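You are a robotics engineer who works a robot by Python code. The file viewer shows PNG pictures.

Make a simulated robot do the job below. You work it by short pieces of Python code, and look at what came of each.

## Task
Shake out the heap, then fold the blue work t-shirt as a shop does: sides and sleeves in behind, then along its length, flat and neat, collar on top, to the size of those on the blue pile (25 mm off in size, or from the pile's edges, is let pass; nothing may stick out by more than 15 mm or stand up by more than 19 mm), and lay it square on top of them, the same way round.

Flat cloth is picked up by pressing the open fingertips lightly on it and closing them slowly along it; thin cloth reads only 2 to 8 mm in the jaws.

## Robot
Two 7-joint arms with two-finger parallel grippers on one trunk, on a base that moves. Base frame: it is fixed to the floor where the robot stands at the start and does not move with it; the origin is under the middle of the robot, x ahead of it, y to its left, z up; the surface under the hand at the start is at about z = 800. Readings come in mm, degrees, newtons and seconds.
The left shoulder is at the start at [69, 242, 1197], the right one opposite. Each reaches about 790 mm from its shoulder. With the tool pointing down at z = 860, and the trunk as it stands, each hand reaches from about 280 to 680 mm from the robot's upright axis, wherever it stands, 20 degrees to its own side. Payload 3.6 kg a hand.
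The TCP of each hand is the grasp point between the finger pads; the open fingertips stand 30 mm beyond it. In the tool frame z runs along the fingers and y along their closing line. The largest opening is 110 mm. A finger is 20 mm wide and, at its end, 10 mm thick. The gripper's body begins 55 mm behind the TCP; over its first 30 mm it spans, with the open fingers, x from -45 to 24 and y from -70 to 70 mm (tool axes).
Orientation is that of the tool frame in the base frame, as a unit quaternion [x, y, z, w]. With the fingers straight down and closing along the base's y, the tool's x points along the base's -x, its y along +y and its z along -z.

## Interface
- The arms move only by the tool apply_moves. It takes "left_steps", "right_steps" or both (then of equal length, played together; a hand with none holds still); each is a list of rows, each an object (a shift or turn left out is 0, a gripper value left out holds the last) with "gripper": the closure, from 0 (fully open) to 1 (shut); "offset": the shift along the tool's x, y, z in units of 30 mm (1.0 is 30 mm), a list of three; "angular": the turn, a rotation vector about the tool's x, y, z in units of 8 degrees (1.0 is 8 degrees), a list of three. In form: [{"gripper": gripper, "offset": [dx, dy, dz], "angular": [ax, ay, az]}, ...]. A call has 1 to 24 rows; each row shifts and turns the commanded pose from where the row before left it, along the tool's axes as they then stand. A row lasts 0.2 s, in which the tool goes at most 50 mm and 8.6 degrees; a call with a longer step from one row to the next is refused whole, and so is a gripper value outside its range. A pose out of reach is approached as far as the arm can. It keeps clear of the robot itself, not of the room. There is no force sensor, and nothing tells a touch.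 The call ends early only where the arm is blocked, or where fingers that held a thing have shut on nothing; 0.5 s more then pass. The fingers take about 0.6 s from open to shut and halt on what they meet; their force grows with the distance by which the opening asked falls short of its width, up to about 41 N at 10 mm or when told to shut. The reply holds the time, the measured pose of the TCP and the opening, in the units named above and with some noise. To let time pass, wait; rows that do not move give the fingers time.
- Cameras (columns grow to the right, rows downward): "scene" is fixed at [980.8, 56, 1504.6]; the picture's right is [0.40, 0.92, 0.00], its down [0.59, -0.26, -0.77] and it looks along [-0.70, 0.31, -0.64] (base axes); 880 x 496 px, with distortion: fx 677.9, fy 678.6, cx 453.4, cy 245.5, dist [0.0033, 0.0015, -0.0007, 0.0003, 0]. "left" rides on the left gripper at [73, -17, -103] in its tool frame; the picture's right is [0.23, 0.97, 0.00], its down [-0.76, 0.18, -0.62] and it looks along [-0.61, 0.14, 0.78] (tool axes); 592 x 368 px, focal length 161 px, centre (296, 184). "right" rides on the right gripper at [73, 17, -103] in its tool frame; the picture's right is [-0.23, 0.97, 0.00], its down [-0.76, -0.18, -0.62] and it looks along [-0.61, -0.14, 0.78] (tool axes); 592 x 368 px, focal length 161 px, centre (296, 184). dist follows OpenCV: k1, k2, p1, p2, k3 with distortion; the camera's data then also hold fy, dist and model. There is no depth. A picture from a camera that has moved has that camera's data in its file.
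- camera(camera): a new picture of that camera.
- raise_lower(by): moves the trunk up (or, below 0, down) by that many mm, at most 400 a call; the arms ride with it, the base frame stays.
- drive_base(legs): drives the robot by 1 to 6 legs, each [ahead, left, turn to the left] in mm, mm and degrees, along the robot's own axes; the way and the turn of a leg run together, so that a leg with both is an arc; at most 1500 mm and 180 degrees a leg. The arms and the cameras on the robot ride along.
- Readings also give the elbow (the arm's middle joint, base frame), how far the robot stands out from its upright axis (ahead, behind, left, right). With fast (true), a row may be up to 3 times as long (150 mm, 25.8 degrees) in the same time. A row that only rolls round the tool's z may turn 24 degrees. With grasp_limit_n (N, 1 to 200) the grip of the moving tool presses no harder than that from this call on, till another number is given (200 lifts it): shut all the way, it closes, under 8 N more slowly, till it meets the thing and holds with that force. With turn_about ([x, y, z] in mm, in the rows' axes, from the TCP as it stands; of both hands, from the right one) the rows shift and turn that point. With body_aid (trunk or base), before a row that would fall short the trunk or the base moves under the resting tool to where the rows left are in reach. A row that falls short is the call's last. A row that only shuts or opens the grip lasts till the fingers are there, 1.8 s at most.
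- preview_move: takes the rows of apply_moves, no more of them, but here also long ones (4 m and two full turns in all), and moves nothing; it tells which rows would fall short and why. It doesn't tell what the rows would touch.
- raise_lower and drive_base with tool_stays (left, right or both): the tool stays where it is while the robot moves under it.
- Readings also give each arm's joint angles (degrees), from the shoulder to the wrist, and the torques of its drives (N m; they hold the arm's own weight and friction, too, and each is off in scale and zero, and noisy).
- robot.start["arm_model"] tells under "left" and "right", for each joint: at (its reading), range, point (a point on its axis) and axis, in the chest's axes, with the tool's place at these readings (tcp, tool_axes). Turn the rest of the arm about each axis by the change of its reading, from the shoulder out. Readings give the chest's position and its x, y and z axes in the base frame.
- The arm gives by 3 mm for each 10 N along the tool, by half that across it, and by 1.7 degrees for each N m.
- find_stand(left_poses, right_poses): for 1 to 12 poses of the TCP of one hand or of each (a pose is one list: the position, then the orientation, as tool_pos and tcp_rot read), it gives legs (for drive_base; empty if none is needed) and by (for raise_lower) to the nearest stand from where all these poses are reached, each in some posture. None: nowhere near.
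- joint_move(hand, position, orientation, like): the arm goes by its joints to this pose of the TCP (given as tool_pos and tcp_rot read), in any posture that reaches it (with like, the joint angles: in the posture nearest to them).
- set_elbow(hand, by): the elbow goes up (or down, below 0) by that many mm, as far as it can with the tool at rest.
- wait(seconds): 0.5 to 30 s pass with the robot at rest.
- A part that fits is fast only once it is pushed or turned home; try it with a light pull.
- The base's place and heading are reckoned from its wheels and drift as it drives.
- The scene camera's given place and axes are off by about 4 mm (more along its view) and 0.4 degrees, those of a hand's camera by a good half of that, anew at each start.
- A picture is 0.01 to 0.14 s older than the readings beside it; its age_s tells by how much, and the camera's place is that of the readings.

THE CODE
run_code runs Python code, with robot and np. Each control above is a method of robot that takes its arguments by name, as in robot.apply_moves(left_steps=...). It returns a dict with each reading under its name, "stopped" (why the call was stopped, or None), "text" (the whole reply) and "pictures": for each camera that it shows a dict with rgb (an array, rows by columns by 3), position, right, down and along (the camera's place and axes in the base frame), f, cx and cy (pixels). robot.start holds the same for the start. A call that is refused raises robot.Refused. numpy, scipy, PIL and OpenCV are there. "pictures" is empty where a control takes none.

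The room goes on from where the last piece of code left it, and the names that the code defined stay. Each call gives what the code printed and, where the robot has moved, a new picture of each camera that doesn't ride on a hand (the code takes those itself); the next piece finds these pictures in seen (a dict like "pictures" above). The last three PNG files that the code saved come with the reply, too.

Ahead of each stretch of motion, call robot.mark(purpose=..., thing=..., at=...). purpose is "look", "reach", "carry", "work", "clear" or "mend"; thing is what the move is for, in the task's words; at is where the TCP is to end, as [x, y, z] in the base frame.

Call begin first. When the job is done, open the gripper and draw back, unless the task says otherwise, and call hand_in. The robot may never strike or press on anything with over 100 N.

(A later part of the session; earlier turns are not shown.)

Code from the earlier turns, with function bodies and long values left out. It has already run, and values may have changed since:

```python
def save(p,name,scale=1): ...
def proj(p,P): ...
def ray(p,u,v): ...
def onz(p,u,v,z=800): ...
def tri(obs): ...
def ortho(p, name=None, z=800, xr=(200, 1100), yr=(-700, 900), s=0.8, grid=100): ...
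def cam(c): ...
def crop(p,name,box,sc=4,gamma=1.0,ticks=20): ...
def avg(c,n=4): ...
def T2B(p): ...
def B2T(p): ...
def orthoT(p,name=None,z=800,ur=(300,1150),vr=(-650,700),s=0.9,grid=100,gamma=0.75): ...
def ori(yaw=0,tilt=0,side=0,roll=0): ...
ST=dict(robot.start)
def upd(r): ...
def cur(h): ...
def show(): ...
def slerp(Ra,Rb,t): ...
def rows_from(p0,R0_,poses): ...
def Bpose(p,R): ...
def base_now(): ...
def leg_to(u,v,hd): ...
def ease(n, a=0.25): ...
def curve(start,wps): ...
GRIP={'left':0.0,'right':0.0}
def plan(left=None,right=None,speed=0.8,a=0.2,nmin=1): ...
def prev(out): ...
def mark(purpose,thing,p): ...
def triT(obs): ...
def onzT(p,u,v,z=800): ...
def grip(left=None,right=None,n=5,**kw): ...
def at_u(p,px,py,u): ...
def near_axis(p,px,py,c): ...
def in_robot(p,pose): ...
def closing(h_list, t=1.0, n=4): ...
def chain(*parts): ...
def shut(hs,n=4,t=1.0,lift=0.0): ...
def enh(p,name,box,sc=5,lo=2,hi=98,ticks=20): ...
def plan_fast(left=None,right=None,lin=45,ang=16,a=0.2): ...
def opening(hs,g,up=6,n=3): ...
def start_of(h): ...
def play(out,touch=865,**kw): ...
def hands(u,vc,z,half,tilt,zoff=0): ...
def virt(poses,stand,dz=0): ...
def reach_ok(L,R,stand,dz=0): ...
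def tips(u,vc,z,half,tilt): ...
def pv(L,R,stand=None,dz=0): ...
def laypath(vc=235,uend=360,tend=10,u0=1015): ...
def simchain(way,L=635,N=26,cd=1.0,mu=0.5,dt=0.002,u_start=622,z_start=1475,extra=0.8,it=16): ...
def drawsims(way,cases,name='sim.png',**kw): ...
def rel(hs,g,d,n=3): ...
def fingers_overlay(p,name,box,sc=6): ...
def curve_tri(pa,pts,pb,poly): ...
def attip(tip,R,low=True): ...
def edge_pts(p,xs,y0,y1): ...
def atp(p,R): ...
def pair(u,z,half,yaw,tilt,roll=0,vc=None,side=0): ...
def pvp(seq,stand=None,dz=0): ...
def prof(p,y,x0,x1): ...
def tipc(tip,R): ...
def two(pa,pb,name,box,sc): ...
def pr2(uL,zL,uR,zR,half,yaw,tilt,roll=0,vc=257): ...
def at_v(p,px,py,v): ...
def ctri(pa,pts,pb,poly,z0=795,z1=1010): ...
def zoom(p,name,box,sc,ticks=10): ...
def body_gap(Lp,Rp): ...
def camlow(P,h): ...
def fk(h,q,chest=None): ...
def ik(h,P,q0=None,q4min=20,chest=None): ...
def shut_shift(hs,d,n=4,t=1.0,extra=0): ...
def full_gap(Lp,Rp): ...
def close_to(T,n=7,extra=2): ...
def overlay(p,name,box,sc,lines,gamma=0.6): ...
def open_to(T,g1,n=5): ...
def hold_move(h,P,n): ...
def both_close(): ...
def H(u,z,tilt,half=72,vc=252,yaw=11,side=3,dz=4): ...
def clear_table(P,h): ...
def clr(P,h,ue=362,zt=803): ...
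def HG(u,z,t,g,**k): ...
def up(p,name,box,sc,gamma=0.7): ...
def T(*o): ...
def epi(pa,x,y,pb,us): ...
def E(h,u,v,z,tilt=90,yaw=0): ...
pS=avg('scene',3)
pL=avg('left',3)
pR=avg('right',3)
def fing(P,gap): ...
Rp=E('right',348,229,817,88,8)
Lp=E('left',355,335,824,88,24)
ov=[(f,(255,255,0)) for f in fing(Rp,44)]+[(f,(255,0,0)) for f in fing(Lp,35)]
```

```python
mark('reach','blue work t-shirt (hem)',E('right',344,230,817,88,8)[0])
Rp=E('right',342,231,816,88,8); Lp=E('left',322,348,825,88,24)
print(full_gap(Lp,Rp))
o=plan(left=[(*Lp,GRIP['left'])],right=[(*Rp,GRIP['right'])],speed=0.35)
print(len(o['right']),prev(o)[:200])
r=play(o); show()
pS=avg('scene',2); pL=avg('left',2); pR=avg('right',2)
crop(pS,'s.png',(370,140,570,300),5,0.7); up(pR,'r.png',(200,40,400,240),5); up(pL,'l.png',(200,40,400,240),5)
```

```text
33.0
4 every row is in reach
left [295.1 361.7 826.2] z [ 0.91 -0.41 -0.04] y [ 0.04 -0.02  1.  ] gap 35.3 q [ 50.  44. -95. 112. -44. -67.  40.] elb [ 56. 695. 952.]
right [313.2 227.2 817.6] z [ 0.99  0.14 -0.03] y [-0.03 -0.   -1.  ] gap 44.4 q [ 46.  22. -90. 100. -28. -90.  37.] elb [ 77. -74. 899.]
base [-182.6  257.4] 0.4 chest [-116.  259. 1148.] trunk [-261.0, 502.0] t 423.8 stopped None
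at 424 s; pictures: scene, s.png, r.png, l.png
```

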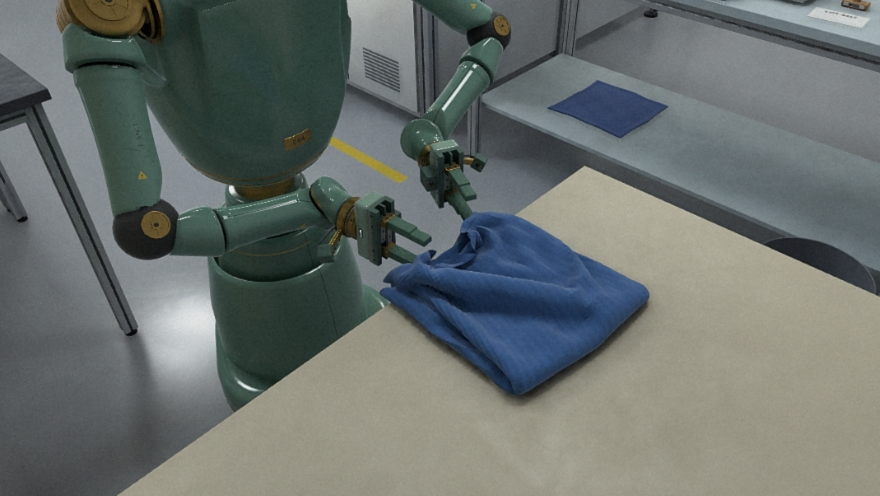

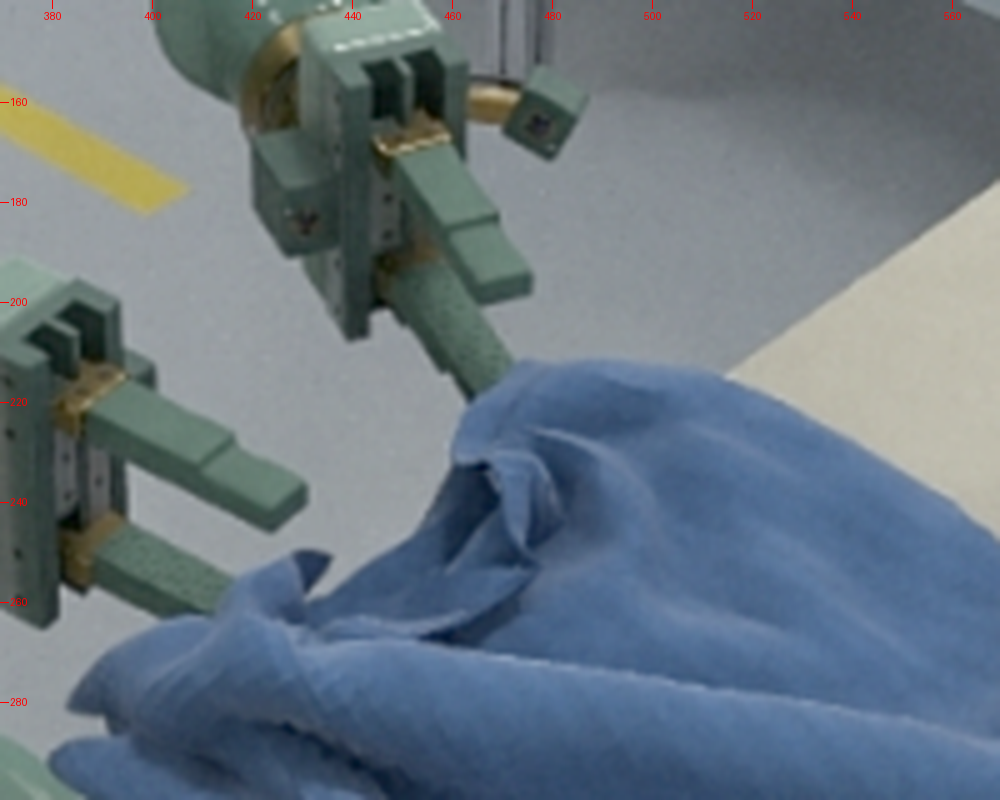

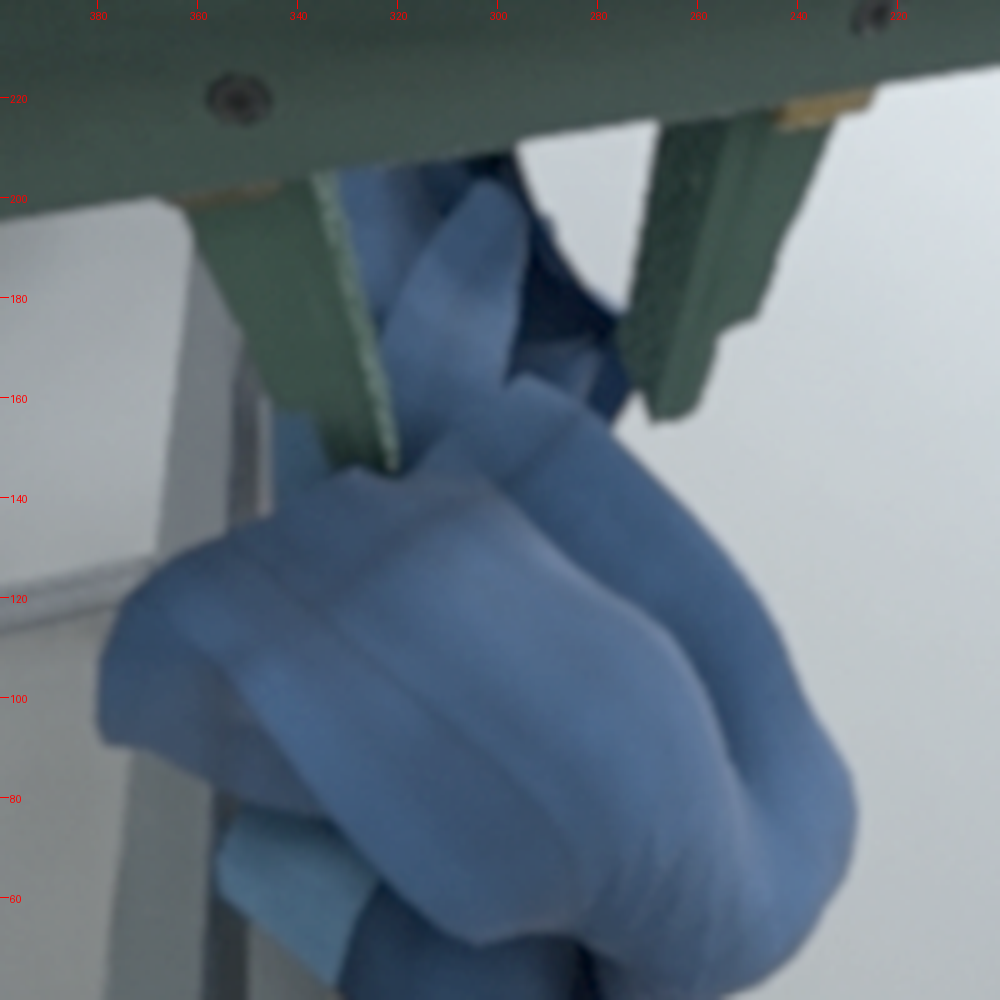

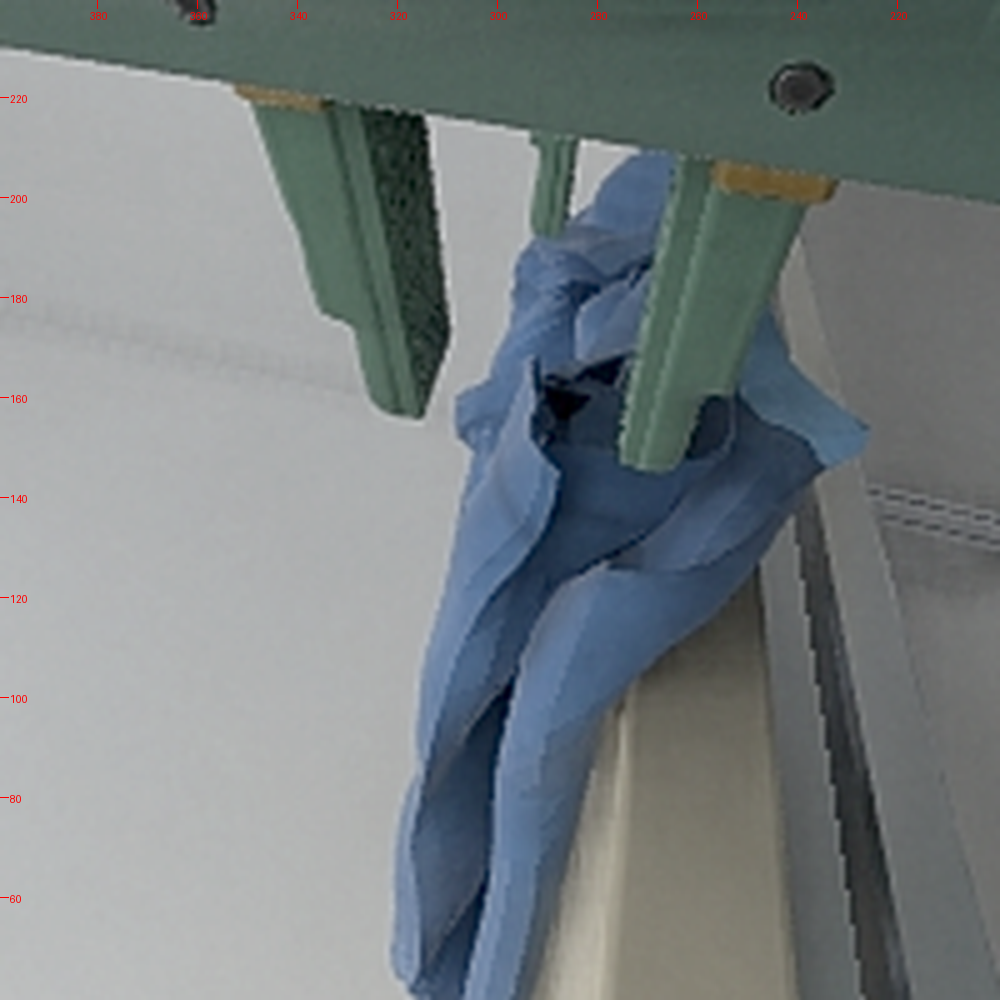

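```python
Rp=E('right',356,224,820,88,8)
o=close_to({'right':Rp},n=4,extra=2)
r=play(o); show()
pS=avg('scene',2); pL=avg('left',2); pR=avg('right',2)
crop(pS,'s.png',(370,140,570,300),5,0.7); up(pR,'r.png',(200,40,400,240),5); up(pL,'l.png',(200,40,400,240),5)
```

```text
left [294.8 361.7 826.3] z [ 0.91 -0.41 -0.04] y [ 0.04 -0.02  1.  ] gap 35.3 q [ 50.  44. -95. 112. -44. -67.  40.] elb [ 56. 695. 952.]
right [327.1 220.  821.6] z [ 0.99  0.14 -0.03] y [-0.03 -0.01 -1.  ] gap 2.8 q [ 47.  23. -90. 100. -28. -88.  36.] elb [ 82. -80. 905.]
base [-182.6  257.4] 0.4 chest [-116.  259. 1148.] trunk [-261.0, 502.0] t 425.7 stopped None
at 426 s; pictures: scene, s.png, r.png, l.png
```

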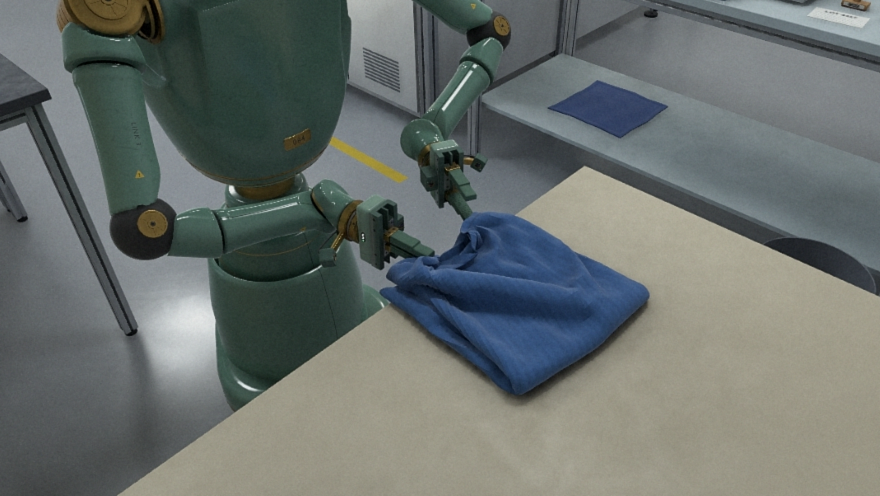

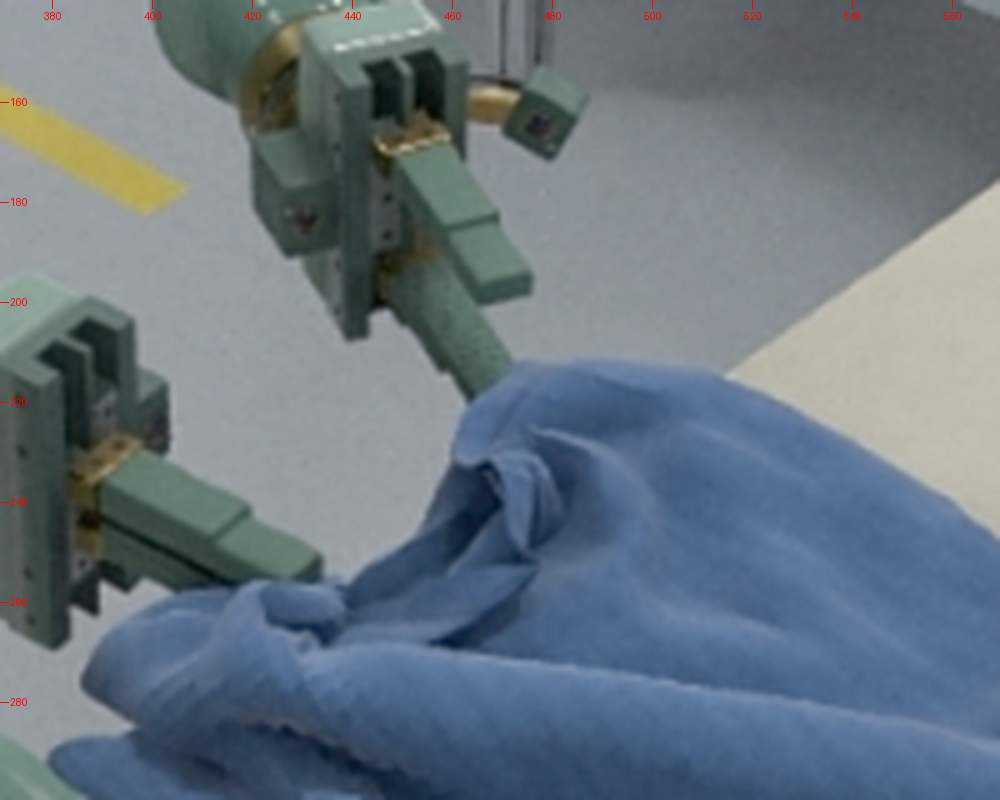

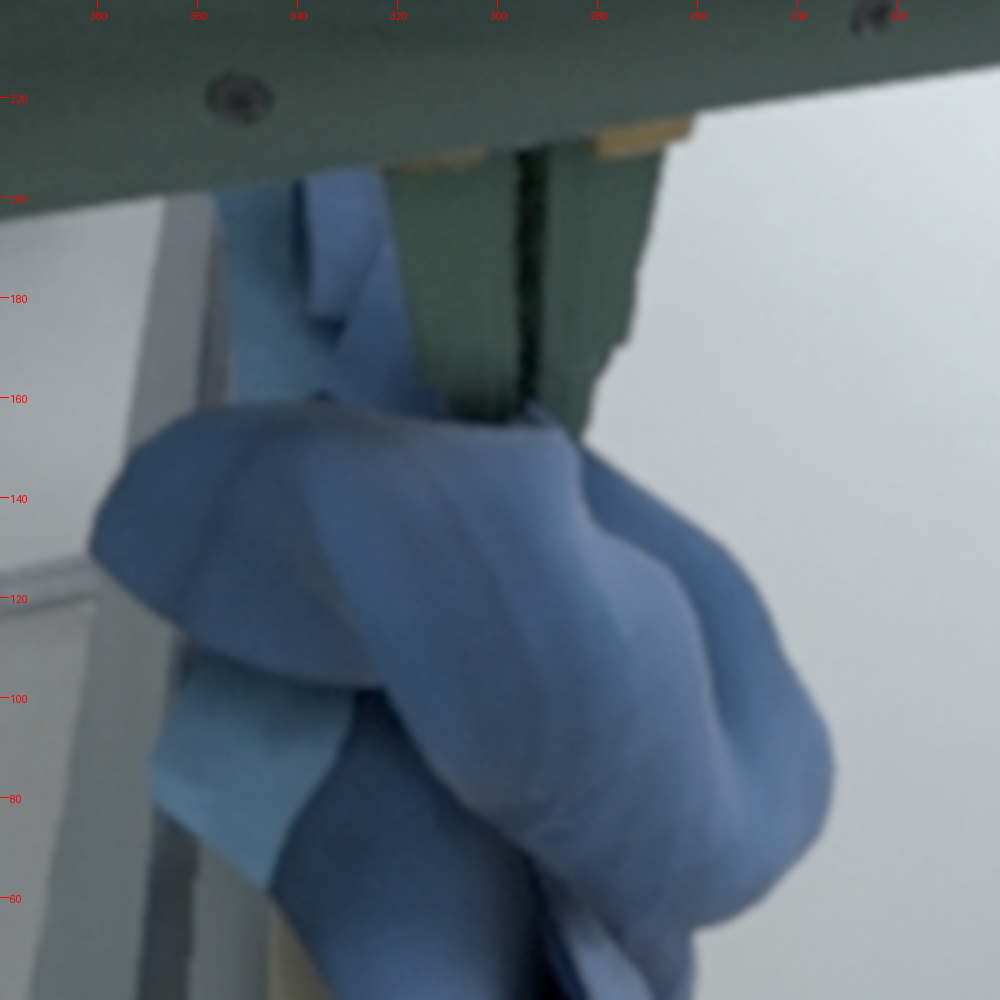

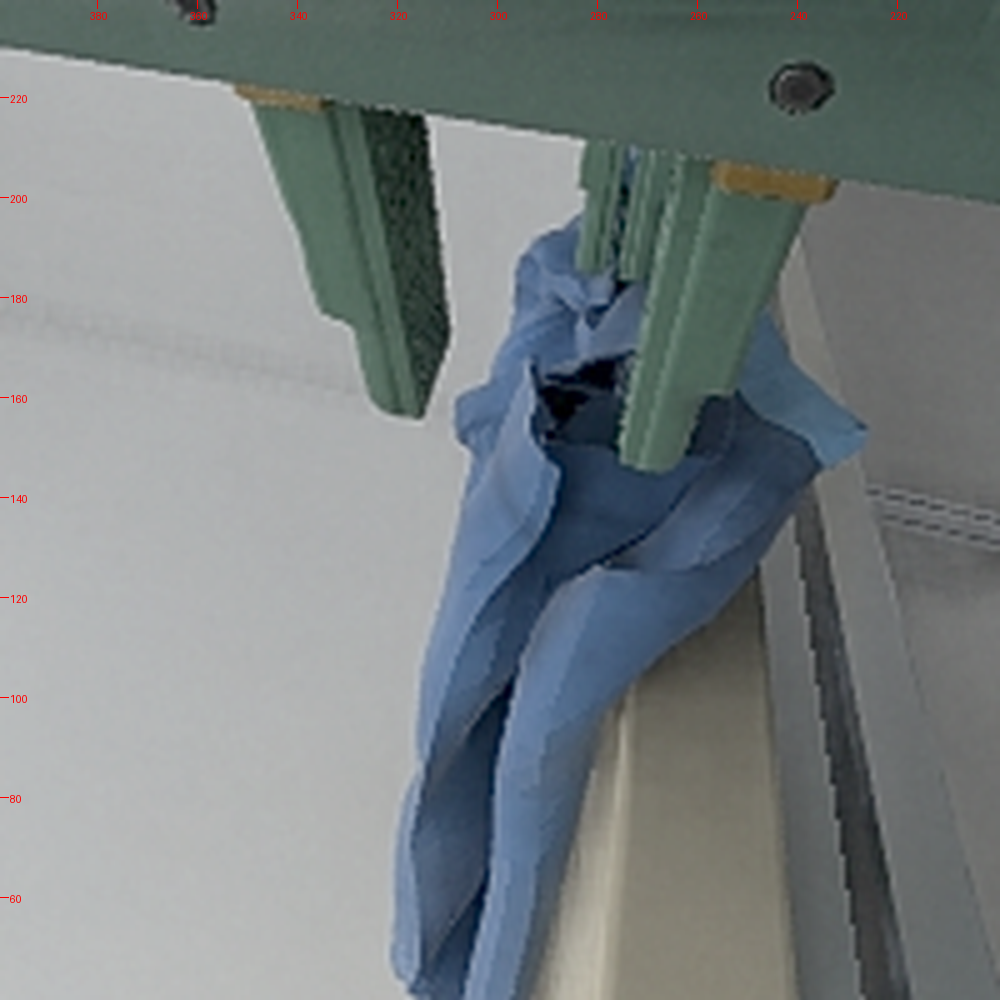

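```python
Lp=E('left',350,337,829,88,24); Rp=E('right',354,200,832,88,8)
print(full_gap(Lp,Rp),clr(Lp,'left'))
mark('reach','blue work t-shirt (hem)',Lp[0])
o=plan(left=[(*Lp,GRIP['left'])],right=[(*Rp,1.0)],speed=0.25)
r=play(o); show()
pS=avg('scene',2); pL=avg('left',2); pR=avg('right',2)
crop(pS,'s.png',(370,140,570,300),5,0.7); up(pL,'l.png',(200,40,400,240),5)
```

```text
51.0 {'body': 81, 'cam': 82, 'fing': -3}
left [322.9 350.4 830.9] z [ 0.91 -0.41 -0.04] y [ 0.04 -0.02  1.  ] gap 35.3 q [ 52.  41. -94. 108. -42. -64.  39.] elb [ 71. 682. 953.]
right [324.7 196.8 833.2] z [ 0.99  0.14 -0.03] y [-0.03 -0.01 -1.  ] gap 2.8 q [ 48.  28. -90. 105. -27. -88.  36.] elb [  81. -103.  916.]
base [-182.6  257.4] 0.4 chest [-116.  259. 1148.] trunk [-261.0, 502.0] t 426.9 stopped None
at 429 s; pictures: scene, s.png, l.png
```

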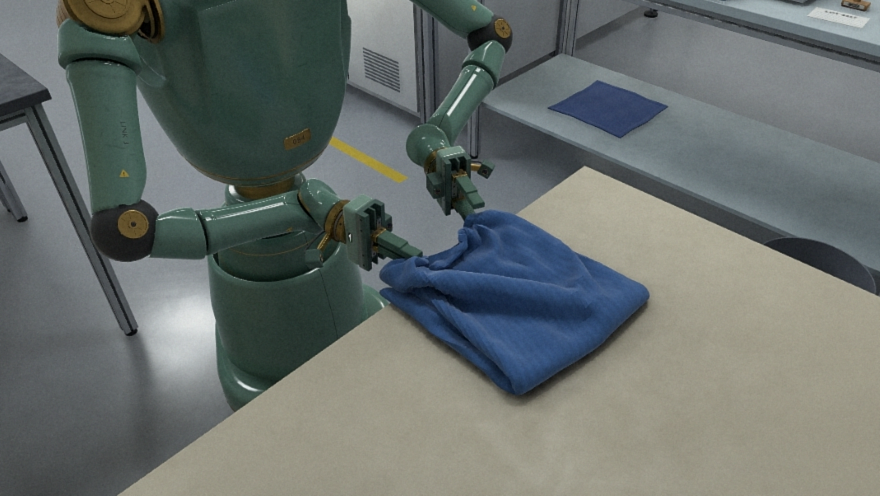

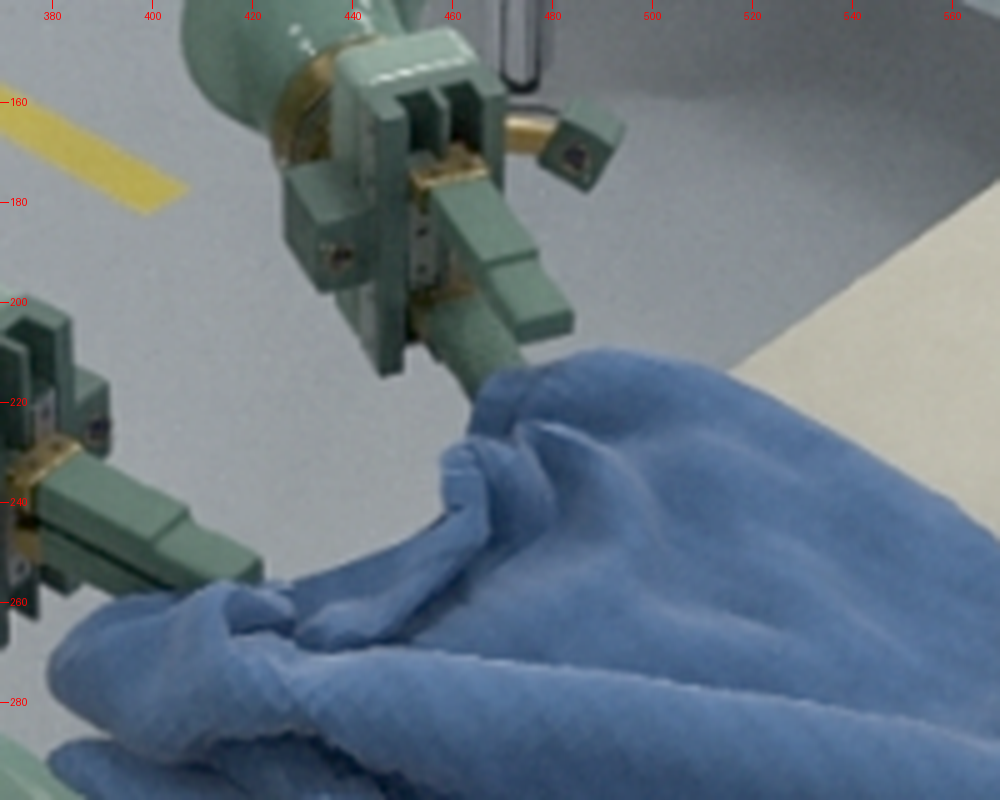

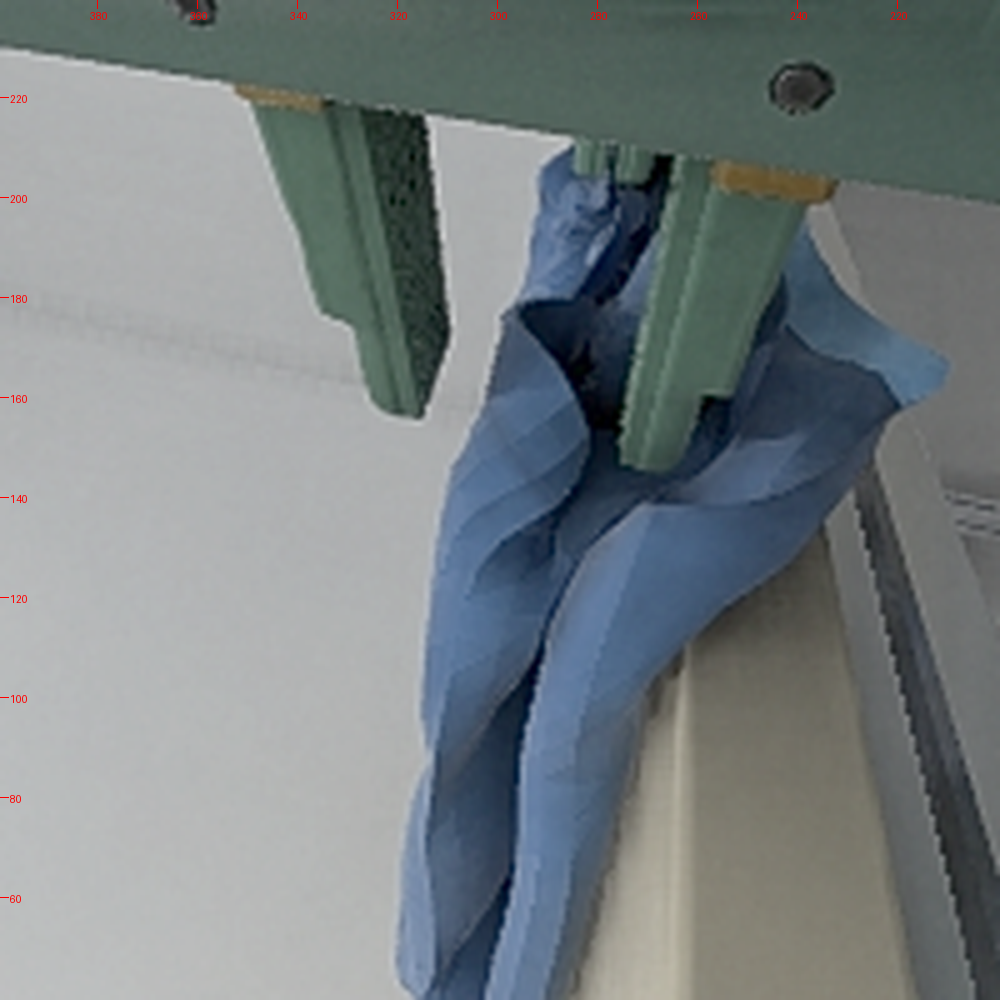

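```python
Lp=E('left',361,334,831,88,24)
o=close_to({'left':Lp},n=3,extra=2)
r=play(o); show()
pS=avg('scene',2); pL=avg('left',2); pR=avg('right',2)
crop(pS,'s.png',(370,140,570,300),5,0.7); up(pL,'l.png',(200,40,400,240),5)
```

```text
left [333.5 346.9 832. ] z [ 0.91 -0.41 -0.03] y [ 0.03 -0.01  1.  ] gap 2.8 q [ 53.  40. -93. 106. -42. -62.  39.] elb [ 75. 677. 952.]
right [324.8 196.4 833. ] z [ 0.99  0.14 -0.03] y [-0.03 -0.01 -1.  ] gap 2.8 q [ 48.  28. -90. 105. -27. -88.  36.] elb [  81. -103.  916.]
base [-182.6  257.4] 0.4 chest [-116.  259. 1148.] trunk [-261.0, 502.0] t 431.7 stopped None
at 433 s; pictures: scene, s.png, l.png
```

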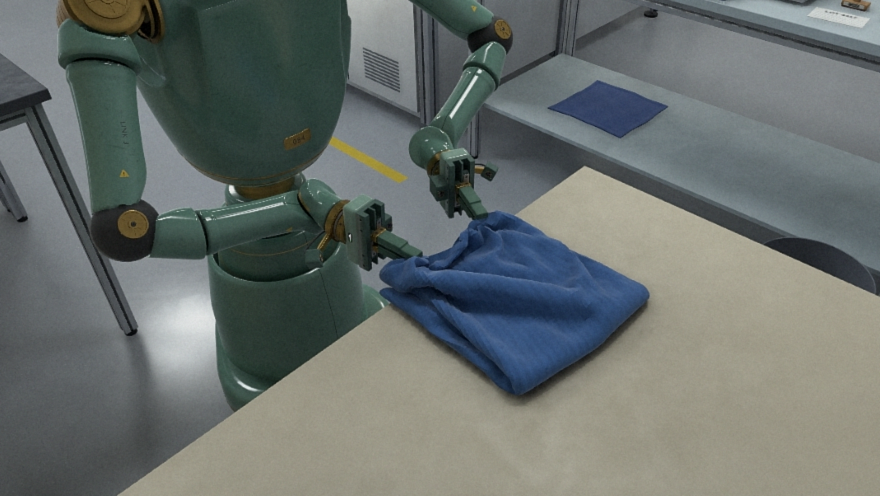

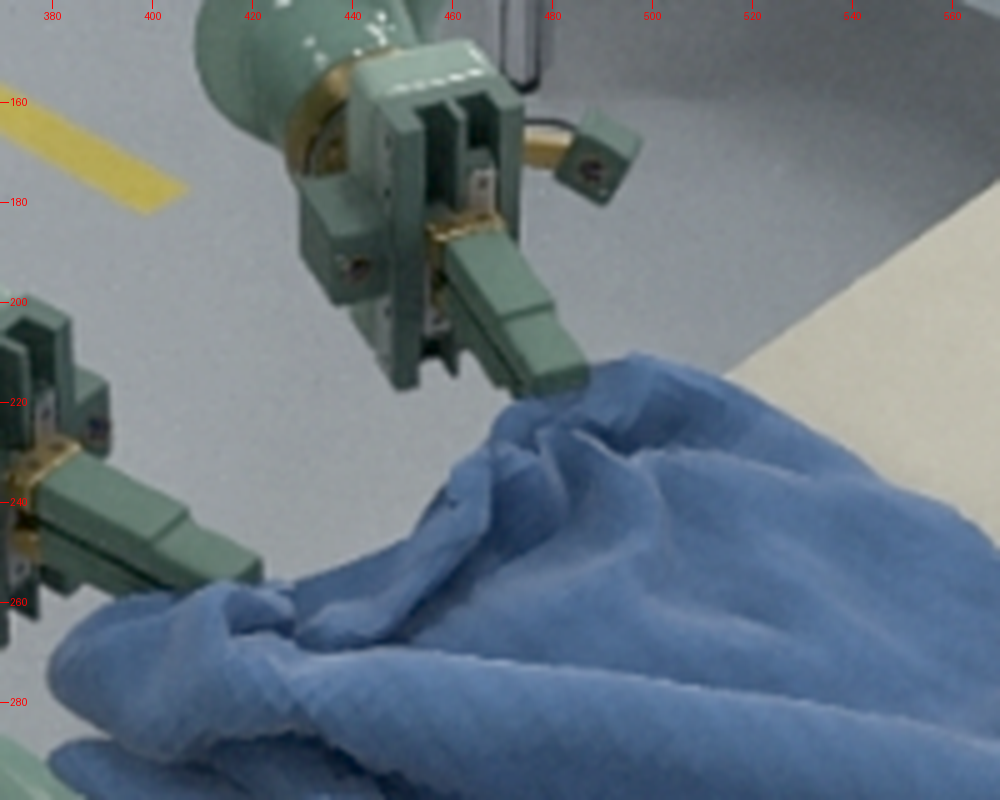

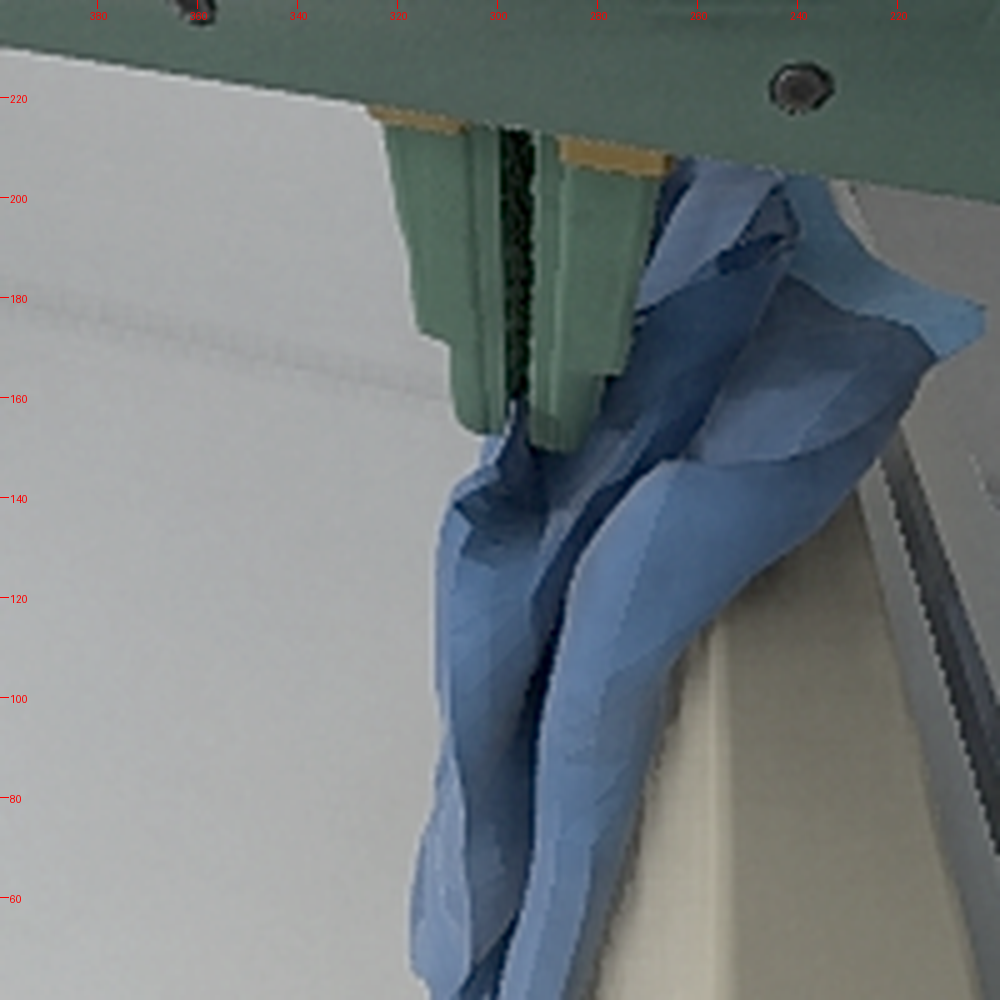

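```python
Lp=E('left',336,356,836,88,20); Rp=E('right',340,148,836,88,10)
mark('work','blue work t-shirt (spread the hem)',Rp[0])
o=plan(left=[(*Lp,1.0)],right=[(*Rp,1.0)],speed=0.2)
print(len(o['left']),prev(o)[:100])
r=play(o); show()
pS=avg('scene',3); pL=avg('left',2); pR=avg('right',2)
crop(pS,'s.png',(340,160,670,410),3.3,0.7); up(pL,'l.png',(180,20,420,240),4);up(pR,'r.png',(180,20,420,240),4)
```

```text
6 every row is in reach
left [308.1 367.  837.1] z [ 0.94 -0.35 -0.04] y [ 0.04 -0.01  1.  ] gap 2.8 q [ 50.  43. -93. 113. -40. -69.  38.] elb [ 58. 692. 951.]
right [311.2 143.1 836.4] z [ 0.98  0.18 -0.04] y [-0.04 -0.   -1.  ] gap 2.8 q [ 48.  39. -91. 112. -31. -84.  39.] elb [  62. -157.  937.]
base [-182.6  257.4] 0.4 chest [-116.  259. 1148.] trunk [-261.0, 502.0] t 435.4 stopped None
at 436 s; pictures: scene, s.png, l.png, r.png
```

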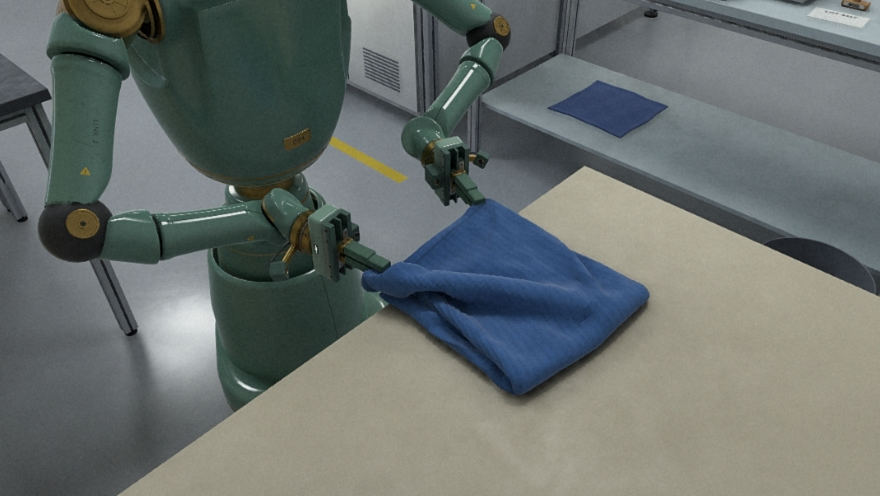

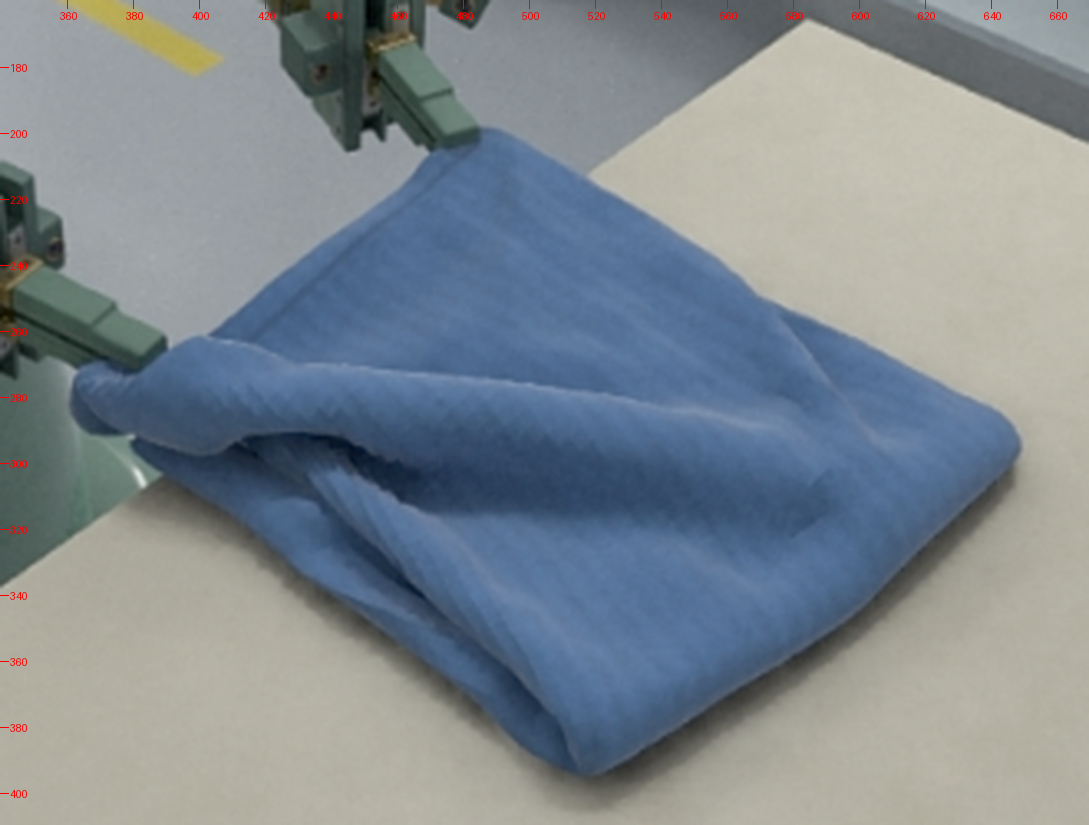

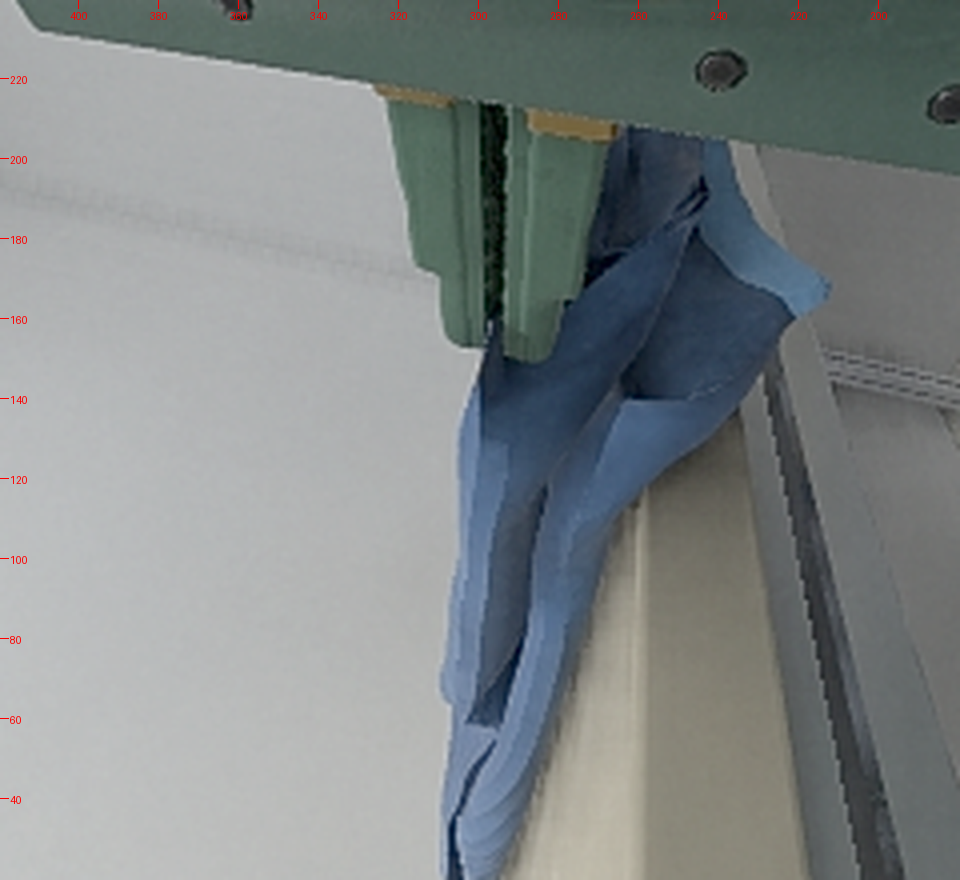

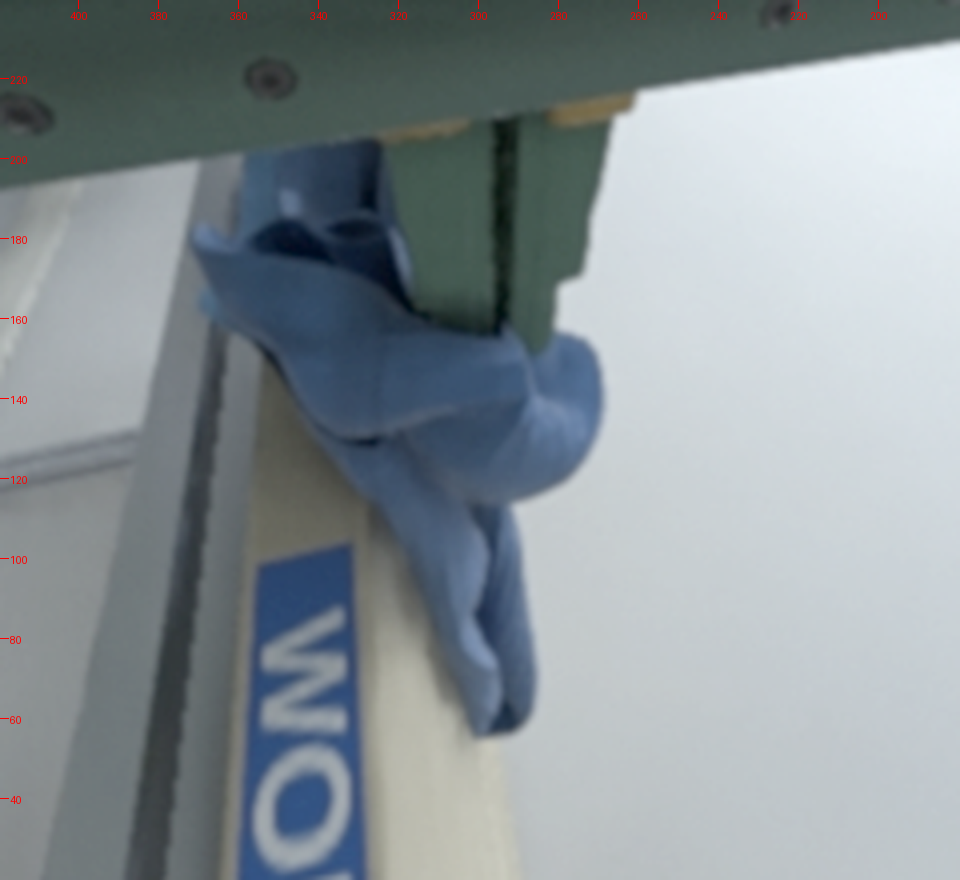

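```python
orthoT(pS,'s.png',830,(280,720),(60,450),2.4,50,0.7)
crop(pS,'s2.png',(350,180,530,340),6,0.6)
print({k:v for k,v in ST.items() if 'torq' in k})
```

```text
{'left_joint torques': [9.06, 2.93, 5.74, 4.07, -0.79, -0.58, -0.02], 'right_joint torques': [10.6, 2.11, 2.86, 6.57, -0.86, -0.32, 0.1]}
at 436 s; pictures: s.png, s2.png
```

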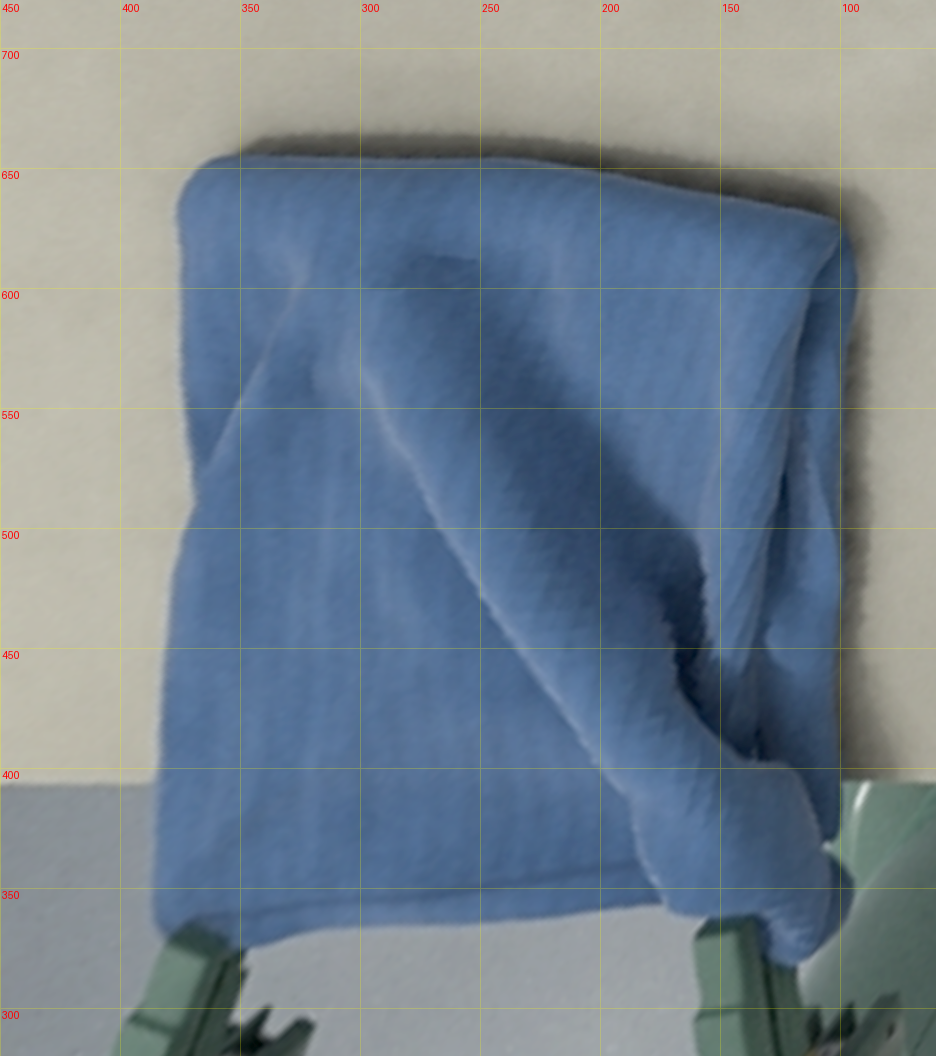

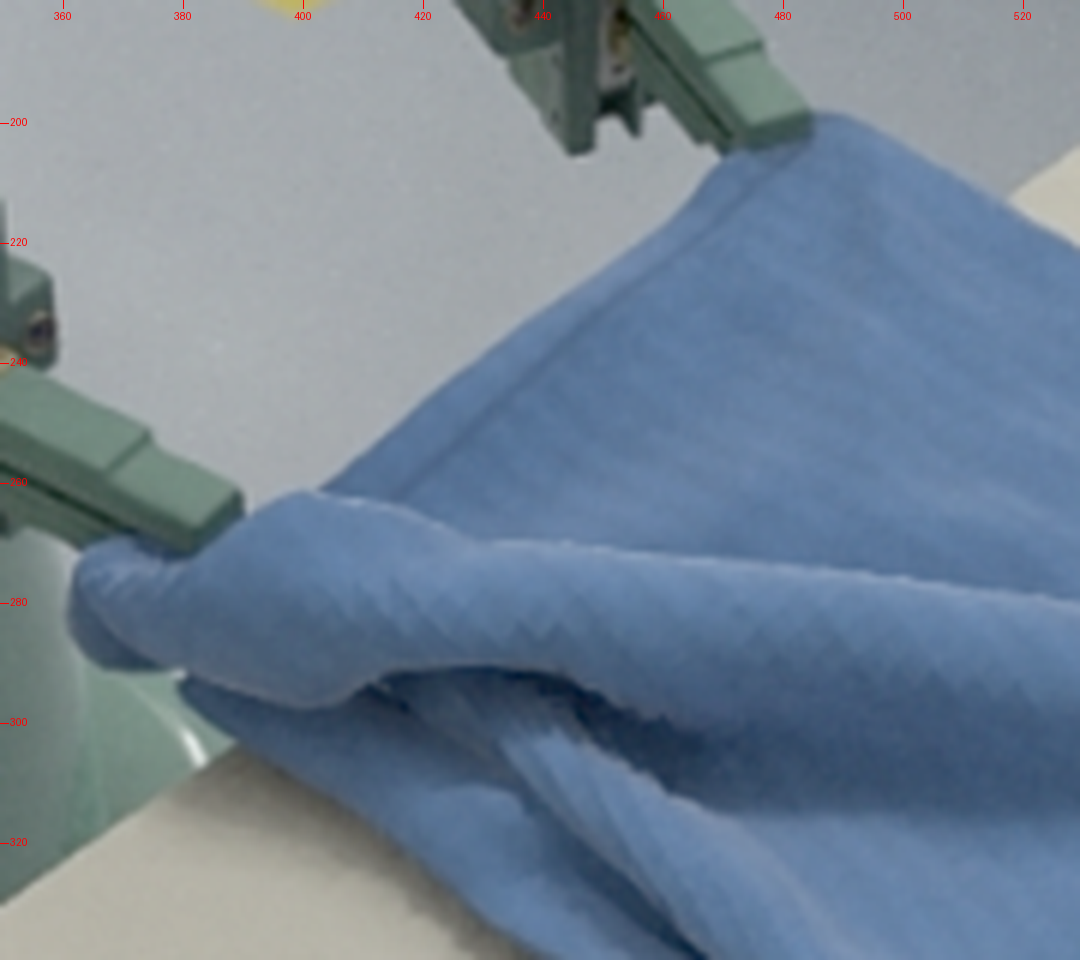

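```python
Lp=E('left',336,359,840,88,20); Rp=E('right',338,122,848,88,4)
o=plan(left=[(*Lp,1.0)],right=[(*Rp,1.0)],speed=0.15)
print(len(o['left']),prev(o)[:100])
r=play(o); show()
pS=avg('scene',3); pL=avg('left',2); pR=avg('right',2)
crop(pS,'s.png',(330,160,670,410),3.2,0.7); up(pL,'l.png',(180,20,420,240),4);up(pR,'r.png',(180,20,420,240),4)
print({k:v for k,v in ST.items() if 'torq' in k})
```

```text
5 every row is in reach
left [308.4 370.6 840.9] z [ 0.94 -0.35 -0.04] y [ 0.03 -0.01  1.  ] gap 2.8 q [ 50.  44. -92. 113. -39. -69.  38.] elb [ 56. 696. 954.]
right [308.9 120.6 849.7] z [ 1.    0.07 -0.03] y [-0.03 -0.01 -1.  ] gap 2.8 q [ 46.  40. -88. 115. -27. -91.  38.] elb [  54. -163.  937.]
base [-182.6  257.4] 0.4 chest [-116.  259. 1149.] trunk [-261.0, 502.0] t 437.4 stopped None
{'left_joint torques': [10.1, 2.82, 6.16, 4.51, -0.64, -0.48, -0.1], 'right_joint torques': [9.15, 2.01, 3.16, 5.77, -0.87, -0.39, 0.05]}
at 438 s; pictures: scene, s.png, l.png, r.png
```

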